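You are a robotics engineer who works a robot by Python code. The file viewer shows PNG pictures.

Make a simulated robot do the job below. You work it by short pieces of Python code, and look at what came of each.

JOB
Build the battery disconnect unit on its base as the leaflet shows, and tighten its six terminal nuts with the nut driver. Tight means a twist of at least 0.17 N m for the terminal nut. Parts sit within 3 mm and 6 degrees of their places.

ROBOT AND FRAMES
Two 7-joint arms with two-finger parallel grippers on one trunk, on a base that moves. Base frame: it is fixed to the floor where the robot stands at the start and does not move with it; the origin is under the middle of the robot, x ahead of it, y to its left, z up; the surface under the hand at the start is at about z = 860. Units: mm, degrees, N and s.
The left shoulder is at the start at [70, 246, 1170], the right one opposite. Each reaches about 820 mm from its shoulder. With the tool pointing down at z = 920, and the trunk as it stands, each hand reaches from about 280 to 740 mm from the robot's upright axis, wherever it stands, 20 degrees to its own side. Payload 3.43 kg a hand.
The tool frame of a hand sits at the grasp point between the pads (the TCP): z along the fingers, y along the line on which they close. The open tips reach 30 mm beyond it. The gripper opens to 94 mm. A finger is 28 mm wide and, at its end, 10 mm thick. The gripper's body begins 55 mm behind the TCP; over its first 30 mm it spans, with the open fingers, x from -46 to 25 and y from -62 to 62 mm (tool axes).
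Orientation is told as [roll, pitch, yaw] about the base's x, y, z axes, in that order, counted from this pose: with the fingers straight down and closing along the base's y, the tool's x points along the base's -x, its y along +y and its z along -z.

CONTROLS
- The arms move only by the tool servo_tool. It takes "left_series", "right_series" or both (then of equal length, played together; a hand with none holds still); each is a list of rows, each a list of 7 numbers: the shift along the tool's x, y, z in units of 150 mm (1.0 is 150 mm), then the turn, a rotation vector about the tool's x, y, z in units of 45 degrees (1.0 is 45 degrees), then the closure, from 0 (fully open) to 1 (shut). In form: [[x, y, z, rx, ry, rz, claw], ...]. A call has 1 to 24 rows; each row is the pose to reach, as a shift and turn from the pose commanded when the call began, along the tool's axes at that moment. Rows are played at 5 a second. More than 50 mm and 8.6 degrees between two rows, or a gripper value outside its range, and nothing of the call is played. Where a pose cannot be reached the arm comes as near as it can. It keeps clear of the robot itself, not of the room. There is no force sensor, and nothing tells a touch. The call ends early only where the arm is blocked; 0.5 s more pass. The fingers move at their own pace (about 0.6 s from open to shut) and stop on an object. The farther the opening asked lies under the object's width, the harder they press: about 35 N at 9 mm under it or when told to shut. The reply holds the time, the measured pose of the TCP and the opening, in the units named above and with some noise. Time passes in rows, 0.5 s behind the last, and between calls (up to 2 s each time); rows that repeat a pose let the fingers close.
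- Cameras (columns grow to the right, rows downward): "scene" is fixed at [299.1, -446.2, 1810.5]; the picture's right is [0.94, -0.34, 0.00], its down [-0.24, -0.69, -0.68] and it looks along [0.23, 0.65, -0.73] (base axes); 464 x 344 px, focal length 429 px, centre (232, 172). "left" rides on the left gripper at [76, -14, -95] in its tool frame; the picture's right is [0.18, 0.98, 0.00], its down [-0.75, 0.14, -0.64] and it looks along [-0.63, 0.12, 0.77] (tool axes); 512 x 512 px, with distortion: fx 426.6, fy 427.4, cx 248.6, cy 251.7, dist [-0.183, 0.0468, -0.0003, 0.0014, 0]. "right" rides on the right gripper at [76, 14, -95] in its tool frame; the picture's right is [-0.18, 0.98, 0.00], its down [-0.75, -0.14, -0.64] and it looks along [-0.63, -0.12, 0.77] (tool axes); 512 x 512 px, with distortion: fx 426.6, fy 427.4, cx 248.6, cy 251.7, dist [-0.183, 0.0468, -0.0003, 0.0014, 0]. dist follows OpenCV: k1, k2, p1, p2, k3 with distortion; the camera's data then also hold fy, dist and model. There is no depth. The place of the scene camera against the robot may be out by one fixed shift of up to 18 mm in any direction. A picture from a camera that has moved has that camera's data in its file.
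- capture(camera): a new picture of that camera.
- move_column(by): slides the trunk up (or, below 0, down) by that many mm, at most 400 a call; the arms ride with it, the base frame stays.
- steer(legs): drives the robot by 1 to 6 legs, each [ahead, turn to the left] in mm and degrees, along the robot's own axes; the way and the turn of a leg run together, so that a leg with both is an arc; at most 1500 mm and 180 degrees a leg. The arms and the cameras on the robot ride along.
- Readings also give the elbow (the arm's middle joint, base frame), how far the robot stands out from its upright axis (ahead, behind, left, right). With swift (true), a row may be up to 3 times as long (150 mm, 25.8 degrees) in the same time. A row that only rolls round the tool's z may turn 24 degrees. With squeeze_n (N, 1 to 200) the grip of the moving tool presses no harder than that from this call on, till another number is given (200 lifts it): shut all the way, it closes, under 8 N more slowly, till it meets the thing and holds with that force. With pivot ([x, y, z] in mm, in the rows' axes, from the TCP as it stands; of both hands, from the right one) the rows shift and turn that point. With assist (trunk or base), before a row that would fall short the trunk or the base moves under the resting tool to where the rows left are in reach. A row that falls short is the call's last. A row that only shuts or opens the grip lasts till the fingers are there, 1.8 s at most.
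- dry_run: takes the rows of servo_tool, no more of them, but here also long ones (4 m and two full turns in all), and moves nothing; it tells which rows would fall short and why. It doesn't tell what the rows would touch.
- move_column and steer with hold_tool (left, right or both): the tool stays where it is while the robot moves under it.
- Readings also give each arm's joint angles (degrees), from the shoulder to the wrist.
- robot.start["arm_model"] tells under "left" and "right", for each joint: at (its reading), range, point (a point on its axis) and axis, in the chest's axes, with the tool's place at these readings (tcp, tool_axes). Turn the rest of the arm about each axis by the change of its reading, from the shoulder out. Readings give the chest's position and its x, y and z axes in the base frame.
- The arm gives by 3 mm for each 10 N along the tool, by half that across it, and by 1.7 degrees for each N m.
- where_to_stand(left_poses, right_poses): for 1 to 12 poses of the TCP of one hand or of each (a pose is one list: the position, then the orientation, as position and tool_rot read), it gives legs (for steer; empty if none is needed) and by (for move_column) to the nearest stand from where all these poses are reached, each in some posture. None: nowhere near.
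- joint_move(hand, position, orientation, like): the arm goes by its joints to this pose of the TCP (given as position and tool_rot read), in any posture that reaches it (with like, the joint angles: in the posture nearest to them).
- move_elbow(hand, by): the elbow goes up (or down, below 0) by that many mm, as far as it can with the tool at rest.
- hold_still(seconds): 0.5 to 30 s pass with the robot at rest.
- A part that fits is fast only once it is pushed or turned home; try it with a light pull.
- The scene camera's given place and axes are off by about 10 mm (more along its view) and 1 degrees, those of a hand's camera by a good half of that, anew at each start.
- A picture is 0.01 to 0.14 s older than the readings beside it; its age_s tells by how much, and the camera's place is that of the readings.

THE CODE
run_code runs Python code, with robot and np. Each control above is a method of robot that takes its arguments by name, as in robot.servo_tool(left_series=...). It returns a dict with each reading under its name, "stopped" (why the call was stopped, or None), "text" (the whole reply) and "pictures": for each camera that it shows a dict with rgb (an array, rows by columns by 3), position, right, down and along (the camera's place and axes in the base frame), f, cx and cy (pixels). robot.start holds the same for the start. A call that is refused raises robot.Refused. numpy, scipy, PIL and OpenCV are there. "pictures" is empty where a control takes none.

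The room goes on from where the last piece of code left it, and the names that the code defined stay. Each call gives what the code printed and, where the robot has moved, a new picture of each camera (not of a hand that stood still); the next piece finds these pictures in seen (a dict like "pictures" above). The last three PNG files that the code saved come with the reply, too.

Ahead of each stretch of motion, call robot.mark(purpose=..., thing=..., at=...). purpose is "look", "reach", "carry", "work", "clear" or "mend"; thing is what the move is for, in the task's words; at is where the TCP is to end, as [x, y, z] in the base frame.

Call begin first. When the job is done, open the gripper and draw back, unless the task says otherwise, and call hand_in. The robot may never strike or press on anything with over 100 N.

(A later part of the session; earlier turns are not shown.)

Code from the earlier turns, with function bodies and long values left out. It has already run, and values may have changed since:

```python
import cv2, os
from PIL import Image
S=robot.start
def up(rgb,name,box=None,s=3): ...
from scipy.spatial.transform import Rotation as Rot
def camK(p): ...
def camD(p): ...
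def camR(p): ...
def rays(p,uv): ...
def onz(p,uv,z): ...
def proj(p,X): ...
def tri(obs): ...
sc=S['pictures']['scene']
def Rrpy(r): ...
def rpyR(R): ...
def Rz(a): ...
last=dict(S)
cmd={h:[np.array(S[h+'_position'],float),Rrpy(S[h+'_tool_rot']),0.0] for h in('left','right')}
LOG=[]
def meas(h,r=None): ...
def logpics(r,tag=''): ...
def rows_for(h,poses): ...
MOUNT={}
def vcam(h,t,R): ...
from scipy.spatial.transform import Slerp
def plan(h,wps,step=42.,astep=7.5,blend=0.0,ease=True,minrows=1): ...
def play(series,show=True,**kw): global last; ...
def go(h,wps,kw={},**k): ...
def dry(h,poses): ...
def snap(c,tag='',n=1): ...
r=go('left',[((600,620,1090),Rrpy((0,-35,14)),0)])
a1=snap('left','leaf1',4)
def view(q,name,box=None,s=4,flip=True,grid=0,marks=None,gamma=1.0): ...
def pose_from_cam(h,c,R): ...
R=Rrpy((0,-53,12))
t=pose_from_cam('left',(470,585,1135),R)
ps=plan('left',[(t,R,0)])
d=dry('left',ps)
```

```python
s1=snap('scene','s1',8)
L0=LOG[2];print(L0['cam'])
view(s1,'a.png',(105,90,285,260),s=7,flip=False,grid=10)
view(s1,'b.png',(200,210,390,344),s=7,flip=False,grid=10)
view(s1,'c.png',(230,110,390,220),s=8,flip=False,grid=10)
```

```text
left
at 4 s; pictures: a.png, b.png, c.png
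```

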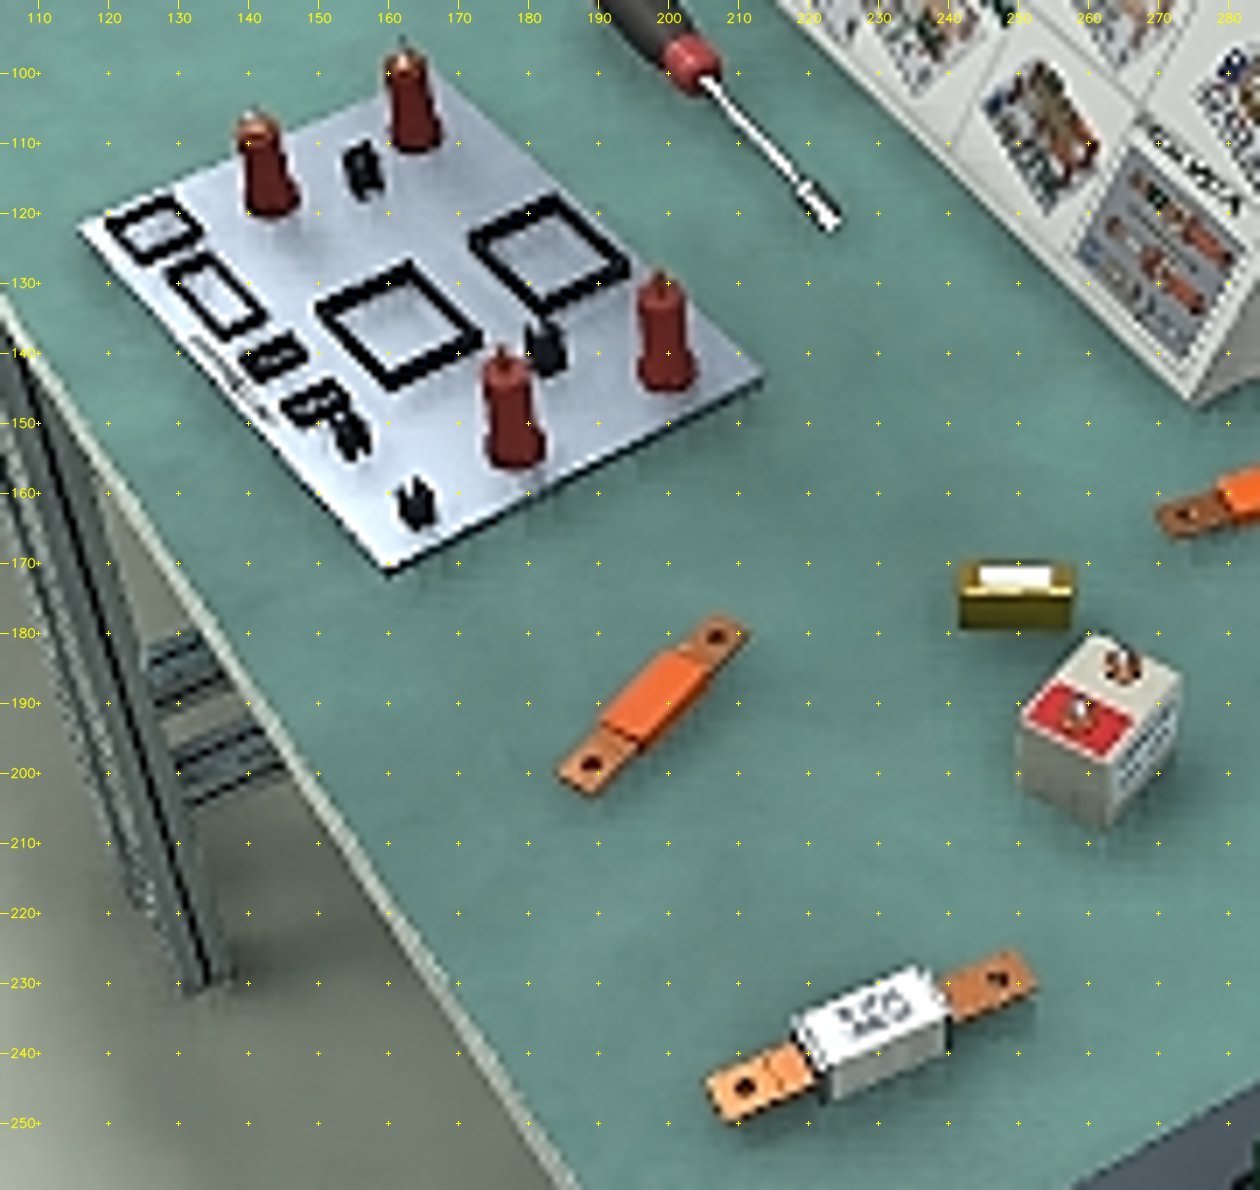

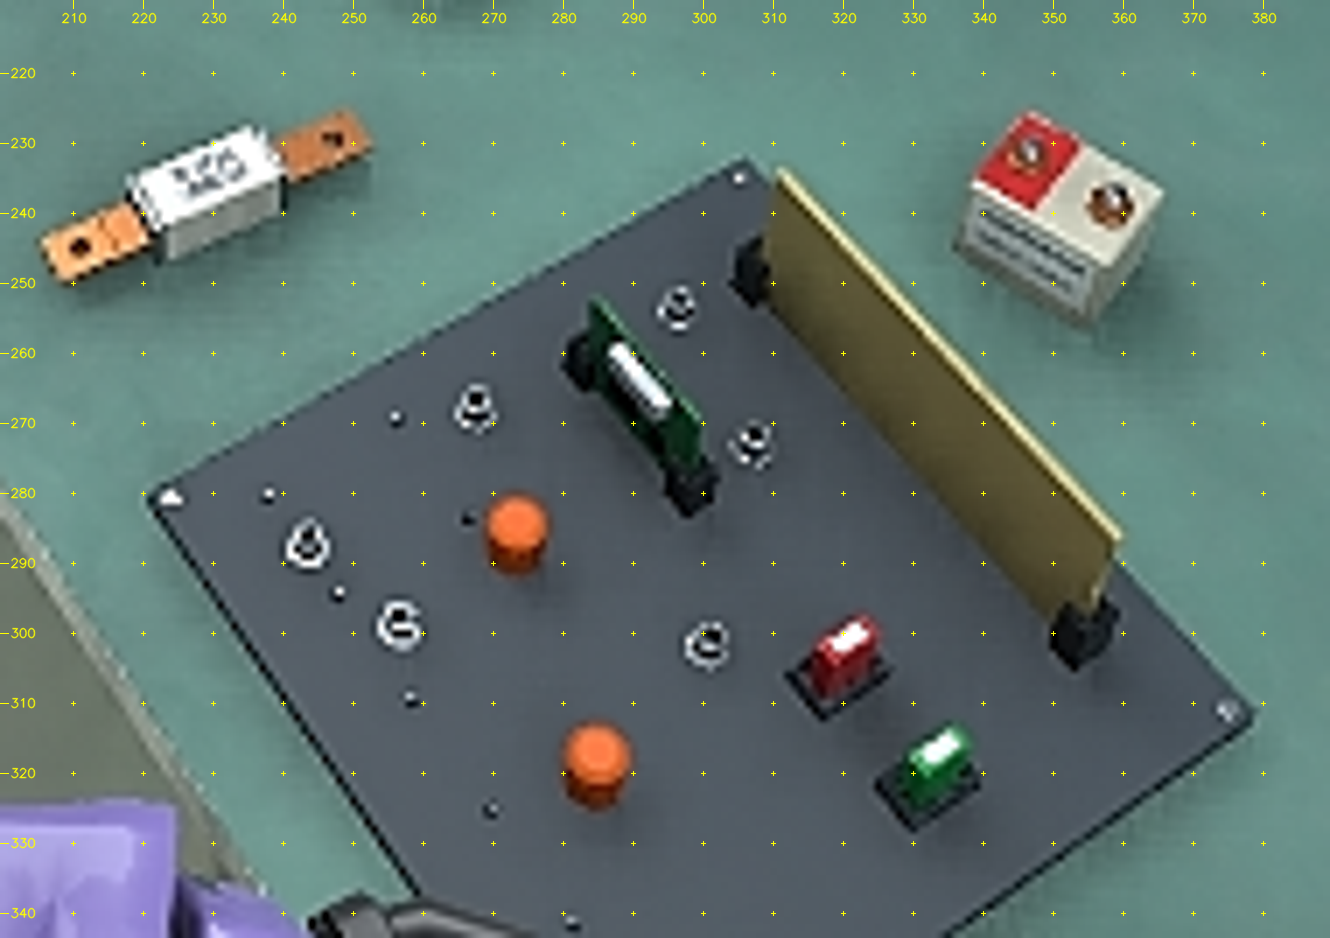

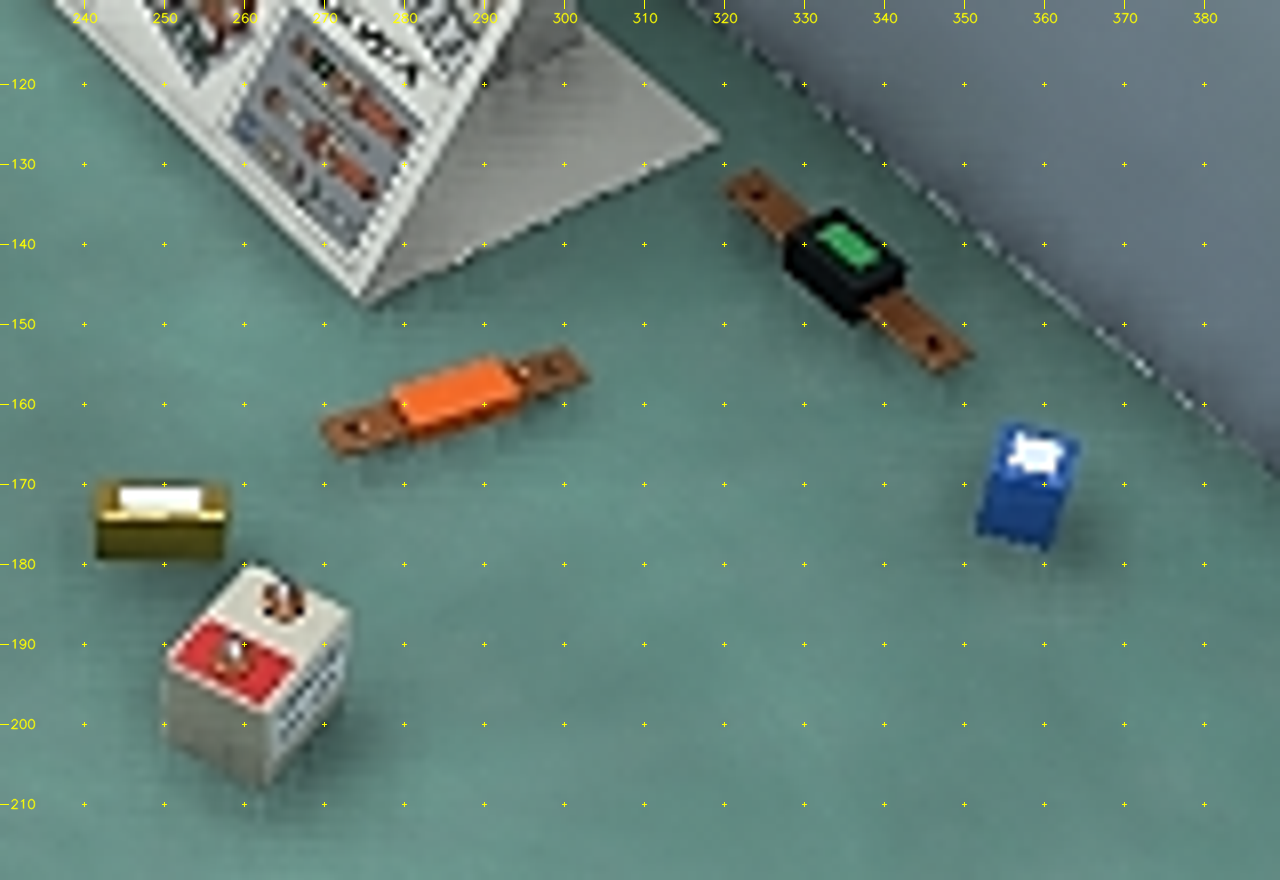

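```python
from scipy.optimize import least_squares
def adj(p,dr,dt):
    q=dict(p);M=Rot.from_rotvec(np.radians(dr)).as_matrix()@camR(p)
    q['right'],q['down'],q['along']=M.T;q['position']=np.array(p['position'])+dt;return q
com=[((159.7,171),(375,5.7),864),((213.5,143),(370,206),864),((189,198.7),(201.7,37.3),864),((206.8,180.5),(244.2,119.7),864),
((247.2,229.5),(27.2,136.3),868),((211,244.8),(3,26),868),((275,147),(261.2,305.7),862),((273.5,163),(211.8,283),864)]
def res(x):
    q=adj(sc,x[:3],x[3:6]);r=[]
    for a,b,z in com: r+=list(proj(q,onz(L0,b,z+x[6]))-a)
    return np.r_[np.array(r)/0.6,x[:3]/0.8,x[3:6]/12,x[6]/8]
f=least_squares(res,np.zeros(7));print(f.x,res(f.x))
SC=adj(sc,f.x[:3],f.x[3:6])
e=onz(SC,[(105,132),(186,259),(237,338)],860);print(e)
th=np.degrees(np.arctan2(*(e[0]-e[2])[:2][::-1]))-90;print('bench angle',th)
def uv(p,th=th): 
    c,s=np.cos(np.radians(th)),np.sin(np.radians(th));p=np.array(p);return np.array([-s*p[0]+c*p[1],c*p[0]+s*p[1]])
items={'edge':((186,259),860),'wall1':((315,110),860),'wall2':((389,169),860),'wall3':((463,228),860),'baseFL':((115.5,122),864),'baseFR':((159.7,171),864),'baseBR':((213.5,143),864),
'postFL':((141,107.5),912),'postBL':((162.3,98.3),912),'postFR':((176.7,141.5),912),'postBR':((198.7,130.5),912),
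'frameF':((161.5,136),870),'frameB':((183,126),870),'c1red':((258.5,191.5),905),'c1w':((264.8,185),905),'c2red':((346,231.7),905),'c2w':((358.2,239),905),
'fuseA':((211,244.8),868),'fuseB':((247.2,229.5),868),'shA':((324,133.5),868),'shB':((346.2,152.3),868),'b1A':((189,198.7),864),'b1B':((206.8,180.5),864),'b2A':((273.5,163),864),'b2B':((298.3,155.5),864),
'relay':((359,166),890),'resistor':((249.5,172),880),'n1':((243.4,287.5),868),'n2':((256.4,299),868),'n3':((267.4,268),868),'n4':((296.5,253.6),868),'n5':((307,273),868),'n6':((300.6,301.8),868),
'cap1':((273.5,284),885),'cap2':((285,317),885),'pcbA':((284.5,253),900),'pcbB':((299,269),900),'barA':((311,234),925),'barB':((359,286.5),925),'red':((321,300.5),890),'green':((334,316.5),890),
'drvH':((191.5,87),875),'drvT':((223.5,121.5),868),'leg':((135,231),0),'leafBR':((275,147),860),'leafFoot':((319.5,126.5),860)}
P0={}
for k,(a,z) in items.items():
    P0[k]=onz(SC,a,z);print(k,P0[k],uv(P0[k]))
```

```text
[ 1.   0.5  0.1 -3.1  2.1  8.4  3.8] [-0.2 -0.1  0.3 -0.2 -0.1 -0.3 -0.2  0.2  0.2  0.1 -0.   0.1 -1.  -0.1  1.   0.4  1.3  0.6  0.2 -0.3  0.2  0.7  0.5]
[[246.1 765.4 860. ]
 [374.8 178.1 860. ]
 [428.7 -62.6 860. ]]
bench angle 12.43581025355661
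edge [374.8 178.1 860. ] [ 93.3 404.3]
wall1 [976.1 622.8 860. ] [ 398.  1087.3]
wall2 [1054.7  277.   860. ] [  43.3 1089.6]
wall3 [1114.4   14.   860. ] [-226.3 1091.2]
baseFL [288.6 801.8 864. ] [720.9 454.5]
baseFR [381.2 512.1 864. ] [418.  482.5]
baseBR [578.1 577.4 864. ] [439.4 688.9]
postFL [384.3 787.5 912. ] [686.2 544.9]
postBL [465.6 813.6 912. ] [694.3 629.9]
postFR [456.7 573.4 912. ] [461.6 569.4]
postBR [537.2 600.4 912. ] [470.6 653.9]
frameF [423.  665.2 870. ] [558.5 556.3]
frameB [504.3 690.5 870. ] [565.7 641.2]
c1red [623.3 294.  905. ] [152.9 672. ]
c1w [649.6 310.9 905. ] [163.7 701.3]
c2red [784.6  86.3 905. ] [-84.7 784.8]
c2w [802.3  55.5 905. ] [-118.6  795.4]
fuseA [448.1 192.6 868. ] [ 91.6 479. ]
fuseB [556.  206.4 868. ] [ 81.8 587.4]
shA [940.1 489.  868. ] [ 275.1 1023.3]
shB [963.1 382.4 868. ] [ 166.  1022.9]
b1A [436.7 371.2 864. ] [268.4 506.4]
b1B [507.1 422.7 864. ] [303.6 586.3]
b2A [727.1 422.  864. ] [255.5 800.9]
b2B [815.1 425.8 864. ] [240.3 887.7]
relay [953.3 296.6 890. ] [ 84.4 994.8]
resistor [636.1 397.  880. ] [250.7 706.6]
n1 [485.   46.4 868. ] [-59.2 483.6]
n2 [503.6   7.3 868. ] [-101.3  493.4]
n3 [561.2  76.7 868. ] [-46.  564.6]
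n4 [648.8  90.4 868. ] [-51.4 653. ]
n5 [648.8  29.6 868. ] [-110.8  640. ]
n6 [599.8 -35.2 868. ] [-163.5  578.1]
cap1 [553.2  21.6 885. ] [-98.1 544.9]
cap2 [544.7 -64.2 885. ] [-179.9  518.1]
pcbA [609.4  84.3 900. ] [-48.9 613.2]
pcbB [623.6  30.3 900. ] [-104.7  615.5]
barA [687.3  98.8 925. ] [-51.6 692.4]
barB [723.8 -71.  925. ] [-225.2  691.5]
red [638.8 -57.8 890. ] [-194.   611.3]
green [ 648.1 -102.7  890. ] [-239.9  610.7]
drvH [593.  896.1 875. ] [747.4 772.1]
drvT [643.6 667.1 868. ] [512.9 772.1]
leg [239.2 992.3   0. ] [917.5 447.3]
leafBR [763.1 492.5 860. ] [316.7 851.3]
leafFoot [948.4 535.  860. ] [ 318.2 1041.3]
at 4 s; pictures: none, as the robot has not moved
```

```python
AM=S['arm_model']
def _rot(a,t):
    K=np.array([[0,-a[2],a[1]],[a[2],0,-a[0]],[-a[1],a[0],0]]);return np.eye(3)+np.sin(t)*K+(1-np.cos(t))*K@K
MD={}
for h in AM:
    m=AM[h];ax=np.array(m['axis']);ax/=np.linalg.norm(ax,axis=1,keepdims=True)
    Rt=np.array(m['tool_axes']).T;u,_,vt=np.linalg.svd(Rt)
    MD[h]=dict(at=np.array(m['at']),lim=np.array(m['range']),pt=np.array(m['point']),ax=ax,tcp=np.array(m['tcp']),R=u@vt)
def fk(h,q,full=False):
    m=MD[h];R=np.eye(3);t=np.zeros(3);pts=[];axs=[]
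    for i in range(7):
        pts.append(R@m['pt'][i]+t);axs.append(R@m['ax'][i])
        Ri=_rot(m['ax'][i],np.radians(q[i]-m['at'][i]));t=t+R@(m['pt'][i]-Ri@m['pt'][i]);R=R@Ri
    p=R@m['tcp']+t;Rt=R@m['R']
    return (p,Rt,np.array(pts),np.array(axs)) if full else (p,Rt)
def jac(h,q):
    p,R,pts,axs=fk(h,q,True)
    return p,R,np.r_[np.cross(axs,p-pts).T,axs.T*200]
def ik(h,p,R,q0,it=60,center=0.0):
    q=np.array(q0,float);lim=MD[h]['lim'];mid=lim.mean(1);hw=(lim[:,1]-lim[:,0])/2
    for k in range(it):
        pc,Rc,J=jac(h,q);e=np.r_[p-pc,Rot.from_matrix(R@Rc.T).as_rotvec()*200]
        n=np.linalg.norm(e)
        if n<0.05 and (center==0 or k>it-10): break
        e=e*min(1,60/max(n,1e-9))
        Jp=J.T@np.linalg.inv(J@J.T+25*np.eye(6));dq=Jp@e
        if center and k<it-10:
            x=(q-mid)/hw;g=-x**3*center;dq+=(np.eye(7)-np.linalg.pinv(J)@J)@g
        q=np.clip(q+np.degrees(dq),lim[:,0],lim[:,1])
    pc,Rc=fk(h,q);return q,np.linalg.norm(np.r_[p-pc,Rot.from_matrix(R@Rc.T).as_rotvec()*200])
print(fk('left',last['left_joint angles'])[0]+last['chest position'],last['left_position'])
def xy(u,v): return (Rz(th)@np.array([v,u,0]))[:2]
def ang(a,b): d=P0[b]-P0[a];return np.degrees(np.arctan2(d[1],d[0]))
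print('base long axis',ang('baseFR','baseFL'),ang('postFR','postFL'),'c1 w->red',ang('c1w','c1red'),'c2',ang('c2w','c2red'),'fuse',ang('fuseA','fuseB'),'shunt',ang('shB','shA'),'b1',ang('b1A','b1B'),'b2',ang('b2A','b2B'),'pcb',ang('pcbB','pcbA'),'bar',ang('barB','barA'))
print([np.linalg.norm(P0[a]-P0[b]) for a,b in[('c1w','c1red'),('c2w','c2red'),('fuseA','fuseB'),('shA','shB'),('b1A','b1B'),('b2A','b2B'),('postFL','postFR'),('postBL','postBR'),('postFL','postBL')]])
```

```text
[ 587.6  623.6 1137.3] [587.5, 624.2, 1136.3]
base long axis 107.72556173538835 108.66684752204729 c1 w->red -147.3342090878505 c2 119.7532363455088 fuse 7.252844579929215 shunt 102.21597644925025 b1 36.193528910361465 b2 2.5119215783375424 pcb 104.73996036551638 bar 102.14048270661844
[np.float64(31.23262765213957), np.float64(35.53010250552598), np.float64(108.80405652451769), np.float64(109.07873779345097), np.float64(87.22865436698804), np.float64(88.0865418656961), np.float64(225.99729924626806), np.float64(224.90379924634317), np.float64(85.40596656197312)]
at 4 s; pictures: none, as the robot has not moved
```

```python
def mid(a,b): return (P0[a]+P0[b])/2
TP=[('c1',mid('c1w','c1red'),905,33),('c2',mid('c2w','c2red'),905,120),('c2b',mid('c2w','c2red'),905,30),('fuse',mid('fuseA','fuseB'),895,7),('shunt',mid('shA','shB'),895,102),('b1',mid('b1A','b1B'),893,36),('b2',mid('b2A','b2B'),893,2.5),
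('relay',P0['relay'],900,30),('resistor',P0['resistor'],897,-20),('n1',P0['n1'],897,12),('n6',P0['n6'],897,12),('cap2',P0['cap2'],900,12),('barrier',mid('barA','barB'),930,102),('green',P0['green'],910,12),('pcb',mid('pcbA','pcbB'),915,102),
('frameB',P0['frameB'],910,108),('postBL',P0['postBL'],945,108),('postBL18',P0['postBL'],945,18),('drvBL',P0['postBL'],1160,18),('pcbslot',np.r_[xy(465,500),0],920,108),('relayslot',np.r_[xy(700,480),0],905,18)]
def to_chest(p,R,stand):
    u,v,hd,cz=stand;Rb=Rz(th+hd);return Rb.T@(np.array(p)-np.r_[xy(u,v),cz]),Rb.T@R
def evalstand(stand,verbose=False):
    out=[]
    for n,p,z,yaw in TP:
        pc,Rc=to_chest([p[0],p[1],z],Rrpy((0,0,yaw)),stand)
        q0=np.array([100,20,-25,80,36,-85,0.]);
        q,e=ik('right',pc,Rrpy((0,0,0)),q0,it=40,center=.3)
        q[6]=np.clip(q[6]-(yaw-th-stand[2]),-170,170)
        q,e=ik('right',pc,Rc,q,it=50,center=.3)
        lim=MD['right']['lim'];mg=np.minimum(q-lim[:,0],lim[:,1]-q)
        out.append((n,round(e),round(mg.min()),int(mg.argmin())+1))
        if verbose: print(n,pc.round(),'e',round(e,1),q.round(),'elbow',fk('right',q,True)[2][3].round())
    return out
for st in [(420,150,30,1170),(470,150,25,1170),(470,220,20,1170),(500,250,25,1170),(400,250,25,1170),(380,280,15,1170),(380,280,15,1230)]:
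    o=evalstand(st);print(st,[x for x in o if x[1]>0 or x[2]<12])
evalstand((420,150,30,1170),True);
```

```text
(420, 150, 30, 1170) [('fuse', 0, 3, 4), ('shunt', 398, 0, 7), ('b1', 38, 0, 4), ('relay', 1089, 0, 2), ('pcbslot', 0, 7, 4)]
(470, 150, 25, 1170) [('fuse', 0, 10, 4), ('shunt', 488, 0, 4), ('b1', 16, 0, 4), ('relay', 143, 27, 4), ('pcbslot', 0, 3, 4)]
(470, 220, 20, 1170) [('fuse', 0, 0, 4), ('shunt', 757, 0, 3), ('b1', 122, 0, 4), ('relay', 554, 0, 7), ('pcbslot', 8, 0, 4), ('relayslot', 0, 11, 2)]
(500, 250, 25, 1170) [('fuse', 0, 2, 4), ('b1', 230, 0, 1), ('resistor', 0, 11, 4), ('pcb', 0, 4, 7), ('pcbslot', 132, 0, 4)]
(400, 250, 25, 1170) [('c1', 0, 6, 4), ('fuse', 142, 0, 1), ('b1', 195, 0, 4), ('resistor', 0, 11, 4), ('n1', 0, 7, 4), ('pcb', 1, 0, 1), ('pcbslot', 0, 5, 4), ('relayslot', 0, 4, 2)]
(380, 280, 15, 1170) [('c1', 0, 7, 4), ('fuse', 209, 0, 1), ('b1', 106, 0, 4), ('n1', 15, 0, 4), ('pcb', 0, 1, 1), ('postBL', 11, 0, 2), ('postBL18', 21, 0, 2), ('drvBL', 48, 0, 2), ('relayslot', 87, 0, 2)]
(380, 280, 15, 1230) [('c1', 0, 11, 4), ('fuse', 110, 0, 4), ('shunt', 6, 13, 4), ('b1', 32, 0, 4), ('n1', 0, 4, 4), ('pcb', 0, 5, 1), ('postBL', 21, 0, 2), ('postBL18', 29, 0, 2), ('drvBL', 27, 0, 2), ('relayslot', 89, 0, 2)]
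c1 [ 334. -495. -265.] e 0.0 [141.  11. -42. 119.  47. -35. -56.] elbow [ 264. -320.  203.]
c2 [ 294. -772. -265.] e 0.0 [ 134.   56.  -45.   57.   24.  -66. -130.] elbow [ 189. -497.   87.]
c2b [ 294. -772. -265.] e 0.0 [118.  47. -54.  58.  56. -71. -50.] elbow [ 236. -475.   70.]
fuse [ 165. -480. -275.] e 0.0 [147.  16. -61. 141.  76. -27. -86.] elbow [ 230. -352.  219.]
shunt [ 656. -609. -275.] e 398.4 [  88.   41.   63.   27.   91.   89. -172.] elbow [ 305. -417.  -22.]
b1 [ 276. -314. -277.] e 38.5 [154.   7. -16. 144.  14.  -6. -22.] elbow [ 221. -290.  245.]
b2 [ 515. -496. -277.] e 0.0 [126.  22. -19.  80.  18. -51.  21.] elbow [ 300. -363.  134.]
relay [ 564. -713. -270.] e 1088.8 [ 147.  -23.   -5.    2.    6.  164. -172.] elbow [ 242. -135.  207.]
resistor [ 397. -425. -273.] e 0.0 [142.  12. -26. 116.  24. -30.  28.] elbow [ 263. -317.  206.]
n1 [  49. -582. -273.] e 0.0 [ 121.   32.  -79.  124.   98.  -62. -103.] elbow [ 271. -424.  114.]
n6 [  79. -719. -273.] e 0.0 [120.  45. -78.  91.  84. -67. -78.] elbow [ 231. -473.   87.]
cap2 [  19. -704. -270.] e 0.0 [118.  49. -83.  95.  92. -71. -88.] elbow [ 219. -484.   76.]
barrier [ 190. -755. -240.] e 0.0 [ 136.   45.  -70.   77.   54.  -63. -139.] elbow [ 208. -469.  126.]
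green [  69. -802. -260.] e 0.0 [118.  59. -79.  65.  82. -78. -63.] elbow [ 181. -510.   52.]
pcb [ 154. -662. -255.] e 0.0 [ 152.   36.  -73.  105.   41.  -43. -149.] elbow [ 180. -441.  186.]
frameB [ 498. -119. -260.] e 0.0 [115.  26.  48.  99. -50. -69.  12.] elbow [ 323. -353.   96.]
postBL [ 553.   -2. -225.] e 0.0 [107.   6.  59.  71. -39. -82.  14.] elbow [ 352. -250.   70.]
postBL18 [ 553.   -2. -225.] e 0.0 [112.   2.  51.  71. -32. -76.  99.] elbow [ 346. -235.   91.]
drvBL [553.  -2. -10.] e 0.0 [ 131.    0.   53.   60.   -4. -104.  101.] elbow [ 299. -223.  177.]
pcbslot [ 326. -136. -250.] e 0.0 [127.  38.  43. 137. -67. -65.  37.] elbow [ 274. -409.  129.]
relayslot [ 426.   77. -265.] e 0.0 [113.  -5.  55.  89. -43. -66. 120.] elbow [ 339. -197.   98.]
at 4 s; pictures: none, as the robot has not moved
```

```python
def ikpath(h,q,p,R,n=12,center=.3):
    p0,Rs=fk(h,q);rv=Rot.from_matrix(R@Rs.T).as_rotvec()
    for k in range(1,n+1):
        q,e=ik(h,p0+(p-p0)*k/n,Rot.from_rotvec(rv*k/n).as_matrix()@Rs,q,it=16,center=center)
    return ik(h,p,R,q,it=30,center=center)
def evalstand(stand,names=None,verbose=True):
    for n,p,z,yaw in TP:
        if names and n not in names: continue
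        pc,Rc=to_chest([p[0],p[1],z],Rrpy((0,0,yaw)),stand)
        q,e=ikpath('right',np.array(S['right_joint angles']),pc,Rc)
        lim=MD['right']['lim'];mg=np.minimum(q-lim[:,0],lim[:,1]-q)
        print(f'{n:10s}',pc.round(),'d',round(np.hypot(pc[0]-70,pc[1]+246)),'e',round(e,1),q.round(),'mg',round(mg.min()),mg.argmin()+1)
evalstand((445,155,17,1170))
print();evalstand((490,255,35,1170),['shunt','relay','postBL','relayslot','frameB','b2','resistor'])
st=(445,155,17,1170)
for roll in (0,):
    pc,Rc=to_chest(np.r_[xy(715,772),895],Rrpy((0,0,-78)),st);print(pc,np.hypot(pc[0]-70,pc[1]-246))
    print(ikpath('left',np.array(S['left_joint angles']),pc,Rc))
```

```text
c1         [ 425. -430. -265.] d 399 e 0.0 [142.  15. -23. 110.  14. -34. -27.] mg 28 1
c2         [ 448. -708. -265.] d 597 e 0.0 [ 117.   59.    4.   44.   -9.  -77. -110.] mg 42 4
c2b        [ 448. -708. -265.] d 597 e 0.0 [111.  42. -31.  44.  39. -75. -37.] mg 42 4
fuse       [ 257. -453. -275.] d 279 e 0.0 [149.  13. -44. 136.  52. -21. -61.] mg 8 4
shunt      [ 765. -468. -275.] d 729 e 216.3 [107.  20. -14.  52.  23. -75. -77.] mg 43 2
b1         [ 328. -266. -277.] d 259 e 0.0 [151.   9.  -3. 140. -29. -14.  22.] mg 4 4
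b2         [ 602. -390. -277.] d 551 e 0.0 [117.  24.   8.  65.  -6. -62.  40.] mg 47 2
relay      [ 698. -590. -270.] d 716 e 228.0 [  97.   46.   60.   40.  102.   90. -172.] mg 0 7
resistor   [ 471. -347. -273.] d 413 e 0.0 [139.  15.  -7. 107.  -3. -36.  54.] mg 31 1
n1         [ 167. -578. -273.] d 346 e 0.0 [131.  21. -67. 122.  81. -48. -95.] mg 22 4
n6         [ 227. -706. -273.] d 486 e 0.0 [123.  35. -65.  88.  69. -60. -69.] mg 47 1
cap2       [ 165. -704. -270.] d 467 e 0.0 [124.  37. -71.  93.  75. -62. -80.] mg 46 1
barrier    [ 343. -715. -240.] d 543 e 0.0 [ 138.   44.  -45.   70.   24.  -61. -120.] mg 32 1
green      [ 236. -788. -260.] d 567 e 0.0 [119.  49. -62.  60.  63. -72. -54.] mg 51 1
pcb        [ 287. -633. -255.] d 444 e 0.0 [ 152.   36.  -52.  100.   16.  -42. -126.] mg 18 1
frameB     [ 500.  -27. -260.] d 483 e 0.0 [108.  14.  57.  89. -49. -75.   8.] mg 37 2
postBL     [ 527.  100. -225.] d 573 e 0.0 [101.  -9.  65.  58. -40. -88.   9.] mg 14 2
postBL18   [ 527.  100. -225.] d 573 e 0.0 [105. -11.  60.  58. -34. -85.  96.] mg 12 2
drvBL      [527. 100. -10.] d 573 e 0.0 [ 126.  -15.   60.   44.   -2. -112.   98.] mg 8 2
pcbslot    [ 336.  -82. -250.] d 312 e 0.0 [115.  32.  56. 130. -65. -73.  33.] mg 14 4
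relayslot  [ 385.  149. -265.] d 505 e 0.0 [107. -14.  63.  82. -46. -74. 118.] mg 9 2

shunt      [ 475. -661. -275.] d 580 e 0.0 [118.  43. -18.  53.  17. -67. -81.] mg 51 4
b2         [ 344. -536. -277.] d 399 e 0.0 [134.  14. -44. 110.  53. -40. -23.] mg 34 4
relay      [ 373. -757. -270.] d 594 e 0.0 [112.  47. -40.  45.  47. -75. -30.] mg 43 4
resistor   [ 233. -455. -273.] d 265 e 0.0 [145.   9. -48. 139.  70. -26. -33.] mg 5 4
frameB     [ 360. -160. -260.] d 302 e 0.0 [123.  44.  43. 132. -67. -69.  36.] mg 12 4
postBL     [ 424.  -48. -225.] d 406 e 0.0 [115.  23.  59. 110. -52. -75.  37.] mg 34 4
relayslot  [ 305.   43. -265.] d 372 e 0.0 [130.  -7.  53. 117. -47. -47. 137.] mg 16 2
[ 669.    77.8 -275. ] 622.1460802188798
(array([ 83.5, -11.2,  70.3,   8.6,  77.9,  97. ,  62.6]), np.float64(1.1363997007634423))
at 4 s; pictures: none, as the robot has not moved
```

```python
ps=plan('left',[((400,420,1130),Rrpy((0,0,-90)),0)]);d=dry('left',ps);print(len(ps),d)
if 'every row' in d:
    robot.mark(purpose='clear',thing='leaflet',at=[400,420,1130])
    play({'left':ps});a3=snap('left','park0',4)
print(xy(427,123),th+22)
```

```text
16 every row is in reach
t=7.6 left pos [ 401.2  419.7 1129.1] rot [0.0, -0.2, -89.9] w 94.1 err [ 1.2 -0.3 -0.9] [-0.2 -0.   0.1] J [97.1, 86.4, 108.0, 111.4, 39.7, 148.5, 56.7]
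[ 28.2 443.5] 34.43581025355661
at 8 s; pictures: scene, left
```

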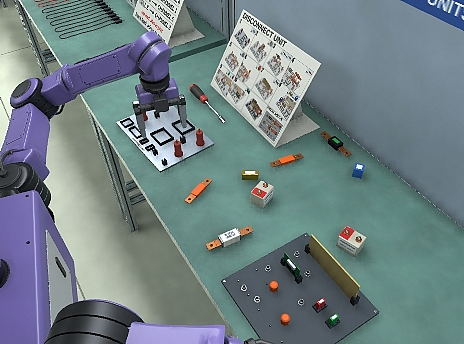

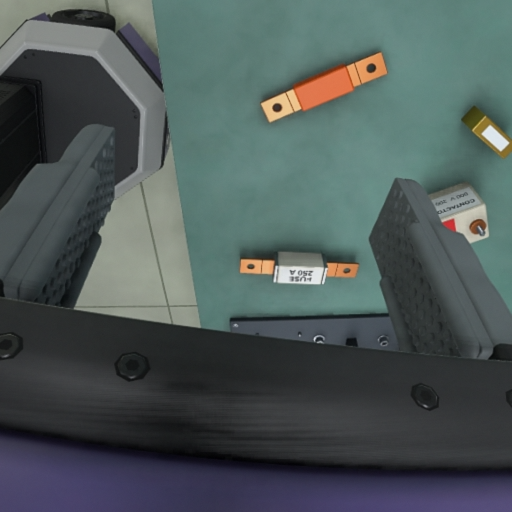

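```python
view(a3,'a.png',(0,0,200,230),s=5,flip=False,grid=20,gamma=0.6)
for z in (150,200,250,300): print(z,onz(a3,[(165,95),(166,165),(115,35),(40,80),(47,160),(30,18)],z).tolist())
for n,a,b in [('b1A',(201.7,37.3),(276,108)),('b1B',(244.2,119.7),(371,68)),('fuseB',(27.2,136.3),(346,270)),('fuseA',(3,26),(251,267))]: print(n,tri([(L0,a),(a3,b)]))
```

```text
150 [[245.48059311859987, 85.63397524289866, 150.0], [264.3238911562499, -119.47458008560471, 150.0], [110.09176387863994, 220.13660749692838, 150.0], [-88.48614835148152, 81.0615599381199, 150.0], [-87.38042734522418, -158.37881629169812, 150.0], [-105.33316688548098, 237.47248005794177, 150.0]]
200 [[252.07710246887916, 104.70239940772376, 200.0], [270.0433153251081, -90.85911834265158, 200.0], [122.990117822103, 232.94443623008198, 200.0], [-66.34473388716003, 100.34281296650755, 200.0], [-65.29048006607582, -127.95250758327808, 200.0], [-82.40758659850076, 249.4733886383765, 200.0]]
250 [[258.6736118191584, 123.77082357254875, 250.0], [275.76273949396636, -62.24365659969857, 250.0], [135.888471765566, 245.75226496323555, 249.9999999999999], [-44.20331942283866, 119.6240659948952, 250.0], [-43.200532786927454, -97.52619887485793, 250.0], [-59.482006311520706, 261.4742972188111, 250.0]]
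300 [[265.27012116943774, 142.83924773737385, 300.0], [281.4821636628246, -33.62819485674544, 300.0], [148.78682570902907, 258.5600936963891, 300.0], [-22.061904958517232, 138.9053190232828, 299.9999999999999], [-21.110585507779035, -67.09989016643789, 299.9999999999999], [-36.55642602454054, 273.4752057992458, 300.0000000000001]]
b1A (array([433.9, 369.4, 880.5]), [array([-0.3,  0.6]), array([-0.6, -0.3])])
b1B (array([501.5, 418.1, 879.6]), [array([-0.2,  0.5]), array([-0.5, -0.3])])
fuseB (array([547.9, 210.4, 886.3]), [array([-0.2,  0.6]), array([-0.4, -0.3])])
fuseA (array([444.7, 197.9, 887.9]), [array([-0.5,  1.8]), array([-1.2, -0.8])])
at 8 s; pictures: a.png
```

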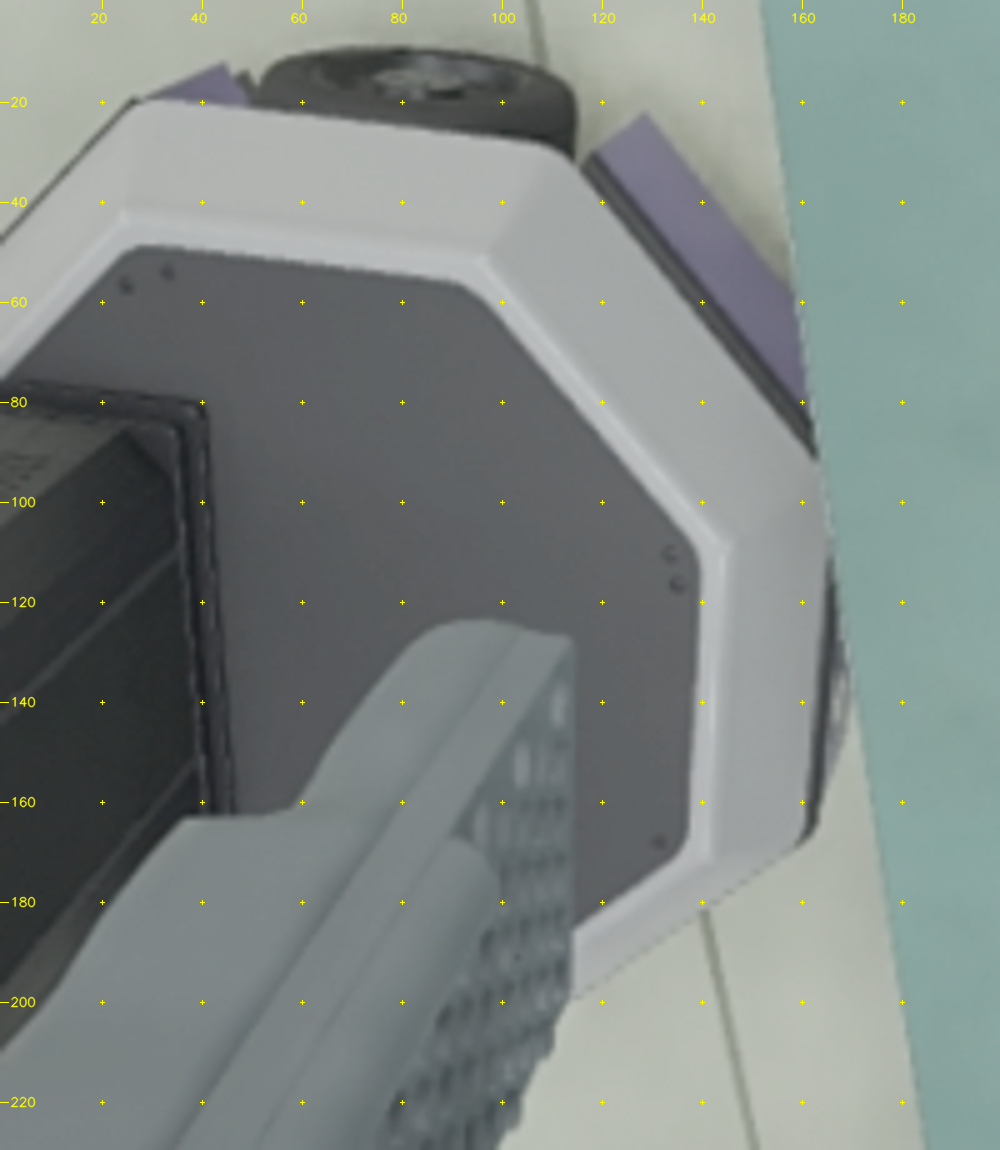

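```python
def resync():
    for h in('left','right'): cmd[h][0],cmd[h][1]=meas(h)
def drive(legs,**kw):
    global last
    r=robot.steer(legs=legs,**kw);last={**last,**r};resync()
    print(r['stopped'],'t',r['time_s'],'robot',r['robot x, y, heading'],'chest',r['chest position'],'R',r['right_position'],r['right_tool_rot'],'L',r['left_position'],r['left_tool_rot'])
    return r
robot.mark(purpose='reach',thing='contactor',at=[680,408,1150])
r=drive([[0,86.4],[444,0],[0,-52]])
r1=snap('right','standA',4);a4=snap('left','standA',4)
view(r1,'a.png',(0,0,512,380),s=2.5,grid=40)
```

```text
None t 16.5 robot [26.4, 441.7, 33.6] chest [27.2, 443.5, 1168.8] R [679.0, 403.3, 1150.8] [-0.1, 0.0, 33.9] L [125.3, 1014.2, 1128.2] [-0.1, -0.2, -56.0]
at 17 s; pictures: scene, right, left, a.png
```

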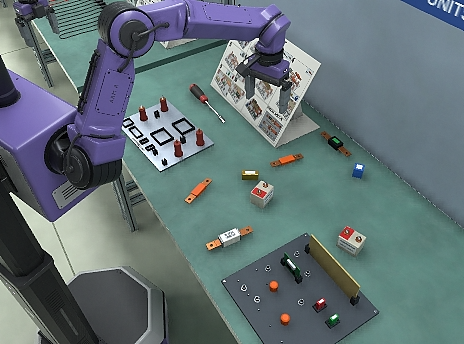

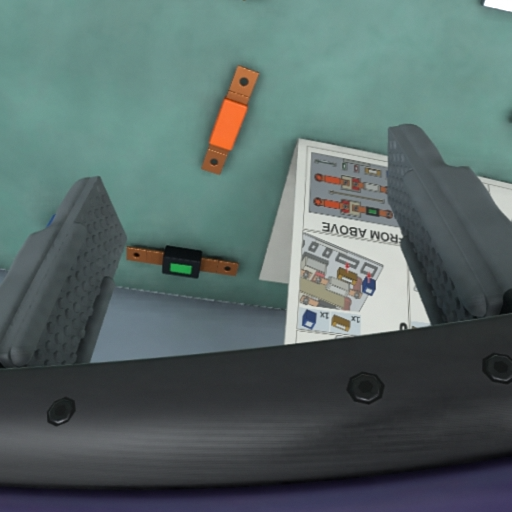

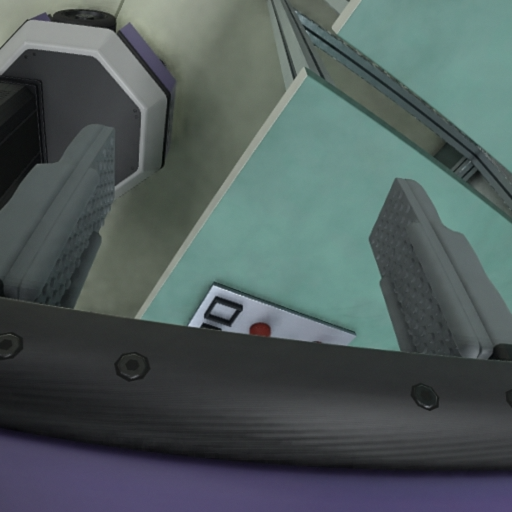

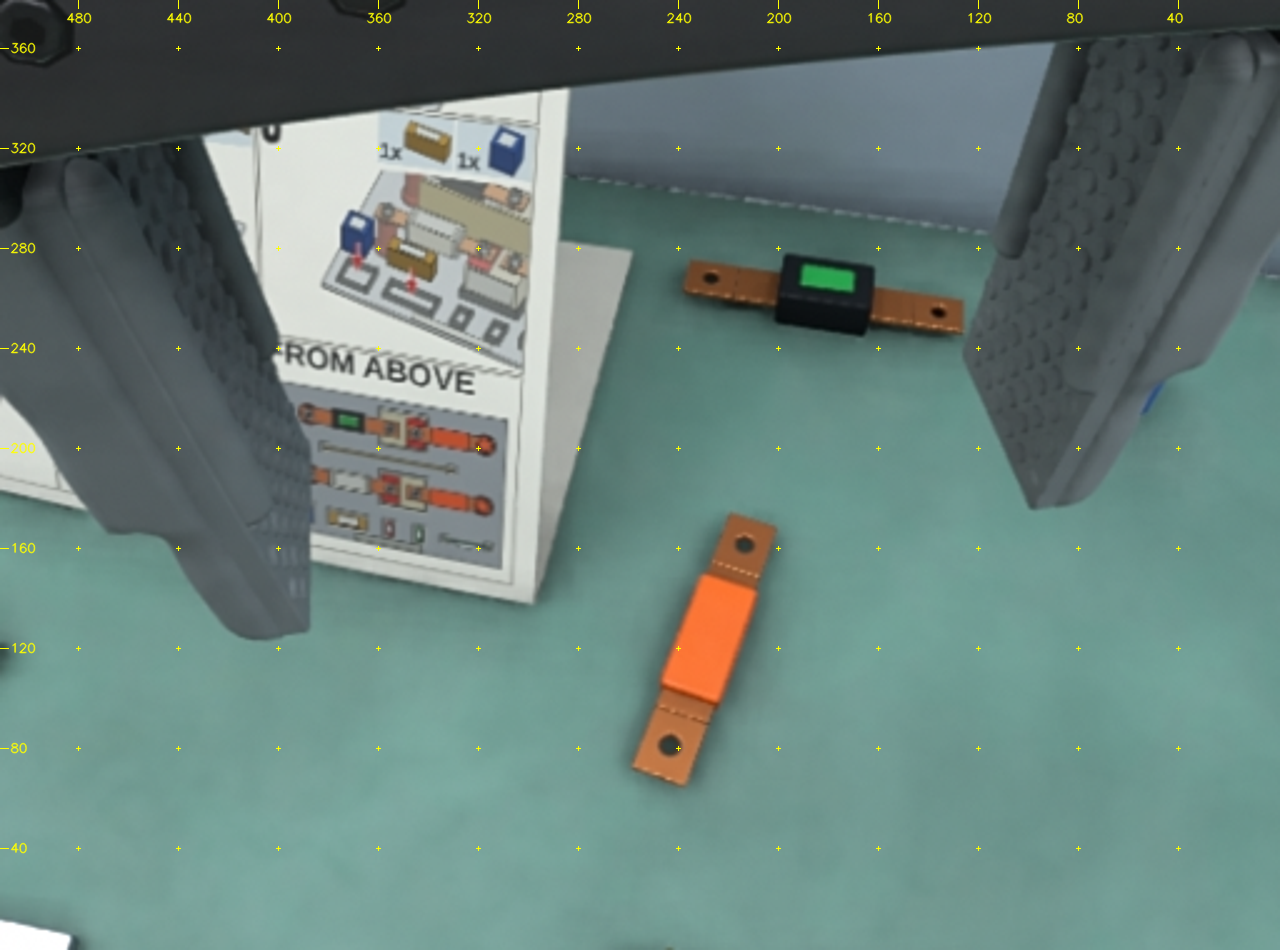

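```python
for q in LOG:
    if q['cam']!='scene': print(q['cam'],q['tag'],q['R'].T@(q['position']-q['tcp']),Rot.from_matrix((q['R'].T@camR(q))@MOUNT[q['cam']][1].T).as_rotvec(degrees=True).round(2).tolist())
c1=mid('c1w','c1red')
ps=plan('right',[((c1[0]-5,c1[1],1020),Rrpy((0,0,33)),0.1)]);d=dry('right',ps);print(len(ps),d)
robot.mark(purpose='reach',thing='contactor',at=[float(c1[0]),float(c1[1]),915])
play({'right':ps});r2=snap('right','c1hover',4)
view(r2,'a.png',(0,0,512,380),s=2.5,grid=40,flip=False)
```

```text
right start [ 77.2  14.3 -95. ] [0.0, 0.0, 0.0]
left start [ 75.1 -15.4 -95.7] [0.0, 0.0, 0.0]
left leaf1 [ 76.6 -15.4 -95.3] [0.11, 0.0, -0.2]
left leaf2 [ 75.1 -15.4 -94.7] [-0.04, 0.07, -0.09]
left park0 [ 75.3 -13.9 -95.4] [-0.01, 0.07, -0.07]
right standA [ 77.1  13.9 -95.7] [-0.14, 0.08, -0.27]
left standA [ 77.9 -14.1 -95.7] [-0.09, -0.08, -0.04]
6 every row is in reach
t=18.4 right pos [ 630.3  303.3 1020.8] rot [0.3, -0.1, 33.1] w 84.7 err [-1.1  0.9  0.8] [0.3 0.1 0.1] J [155.4, 6.6, -31.6, 109.2, 25.2, -54.7, -23.4]
at 18 s; pictures: scene, right, a.png
```

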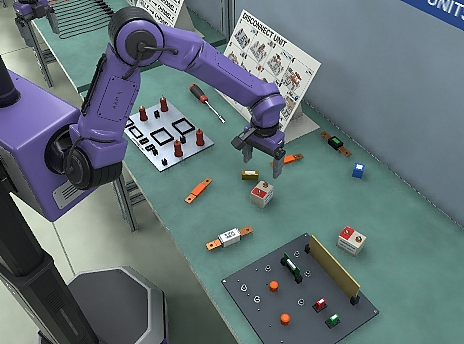

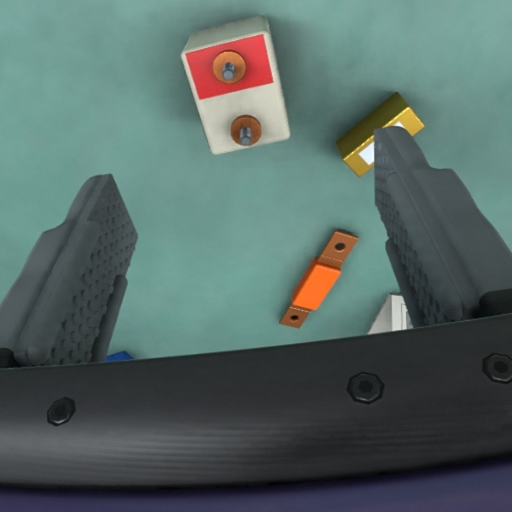

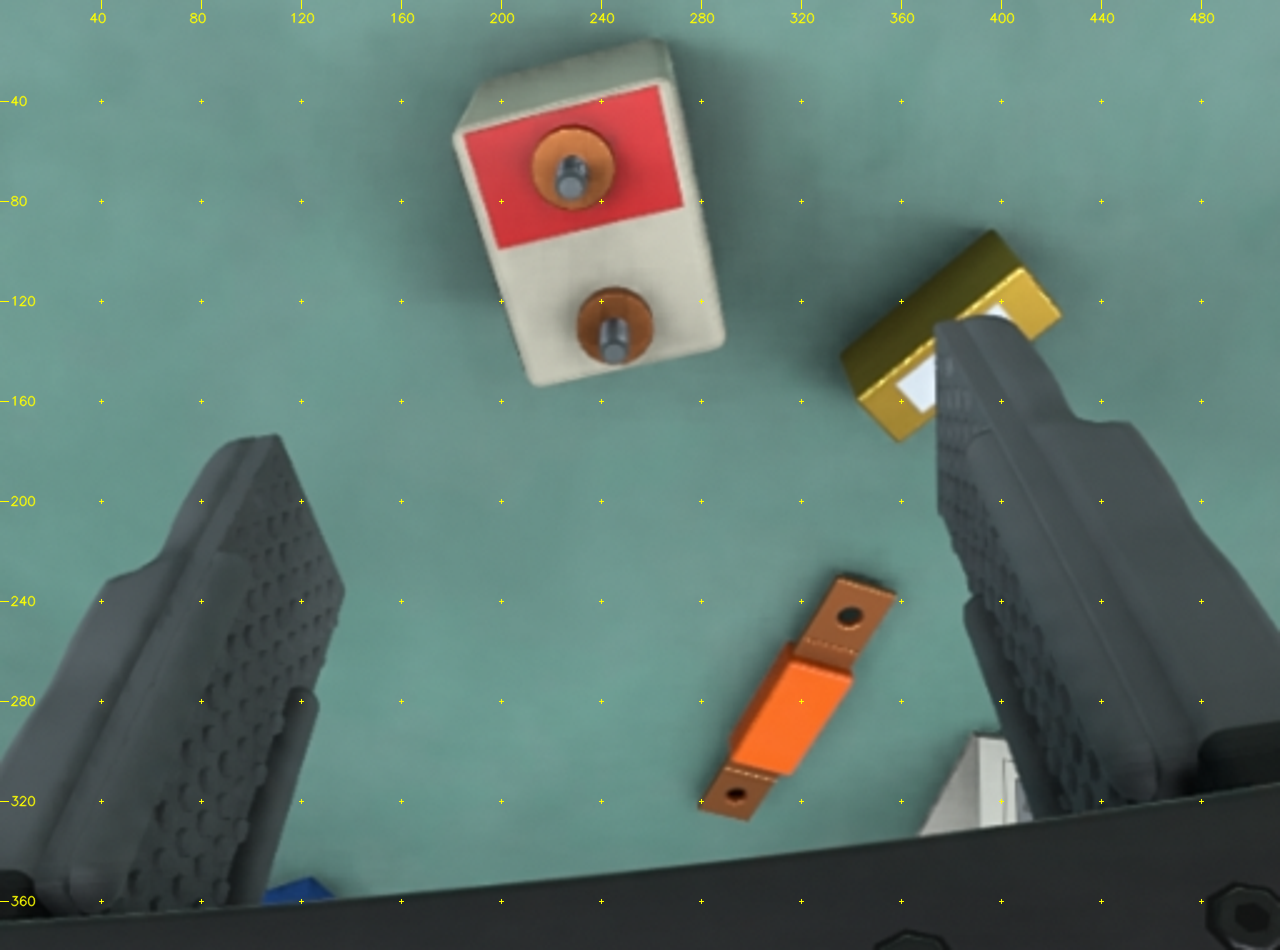

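```python
def nominal(h):
    s=1 if h=='right' else -1;a=s*np.arctan2(14,76);b=np.radians(40)
    al=np.array([-np.sin(b)*np.cos(a),-np.sin(b)*np.sin(a),np.cos(b)]);ri=np.array([-np.sin(a),np.cos(a),0]);return np.array([76,14.*s,-95]),np.c_[ri,np.cross(al,ri),al]
NOM={h:nominal(h) for h in('left','right')}
def camtcp(q):
    t,M=NOM[q['cam']];R=camR(q)@M.T;return np.array(q['position'])-R@t,R
np.set_printoptions(precision=2)
for q in LOG:
    if q['cam']!='scene':
        t,R=camtcp(q);c=q.get('cmd',[t,R])
        print(q['cam'],q['tag'],'cam-read',t-q['tcp'],Rot.from_matrix(R@q['R'].T).as_rotvec(degrees=True),'cam-cmd',t-c[0],Rot.from_matrix(R@c[1].T).as_rotvec(degrees=True))
def tiles(q,pts,name,r=16,s=10,gamma=1.0,cols=4,marks=True):
    ims=[]
    for p in pts:
        qq=q
        if isinstance(p[0],dict): qq,p=p
        H,W=qq['rgb'].shape[:2]
        x=int(np.clip(round(p[0]),r,W-r));y=int(np.clip(round(p[1]),r,H-r))
        ims.append(view(qq,None,(x-r,y-r,x+r,y+r),s=s,flip=False,grid=10 if r>10 else 5,gamma=gamma,marks=[p] if marks else None))
    while len(ims)%cols: ims.append(np.zeros_like(ims[0]))
    Image.fromarray(np.vstack([np.hstack(ims[i:i+cols]) for i in range(0,len(ims),cols)])).save(name)
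tiles(None,[(r1,(388,127)),(r1,(388,200)),(r1,(99,177)),(r1,(126,240)),(r2,(374,129)),(r2,(375,203)),(r2,(111,174)),(r2,(137,236))],'a.png',gamma=.7)
view(r2,'b.png',(170,5,310,165),s=7,flip=False,grid=10)
```

```text
right start cam-read [-1.19 -0.29  0.05] [-0.09 -0.04 -0.32] cam-cmd [0. 0. 0.] [0. 0. 0.]
left start cam-read [ 0.74 -1.23  0.62] [0.05 0.07 0.05] cam-cmd [0. 0. 0.] [0. 0. 0.]
left leaf1 cam-read [-0.45 -1.29 -0.27] [-0.2   0.03  0.17] cam-cmd [ 0.35 -0.39 -0.67] [0.01 0.18 0.04]
left leaf2 cam-read [ 0.91 -0.92  0.22] [-0.09  0.13  0.15] cam-cmd [ 2.62 -2.05 -0.88] [-0.07  0.03 -0.25]
left park0 cam-read [ 0.38 -0.44  0.19] [ 0.14 -0.05  0.12] cam-cmd [ 1.58 -0.74 -0.71] [-0.06 -0.06  0.22]
right standA cam-read [-0.9  -0.71  0.65] [ 0.02  0.06 -0.05] cam-cmd [-0.9  -0.71  0.65] [ 0.02  0.06 -0.05]
left standA cam-read [-0.88  1.75  0.78] [ 0.07 -0.11  0.09] cam-cmd [-0.88  1.75  0.78] [ 0.07 -0.11  0.09]
right c1hover cam-read [-0.08 -0.87 -0.01] [ 0.04 -0.   -0.26] cam-cmd [-1.2  -0.01  0.79] [ 0.35  0.08 -0.16]
at 18 s; pictures: a.png, b.png
```

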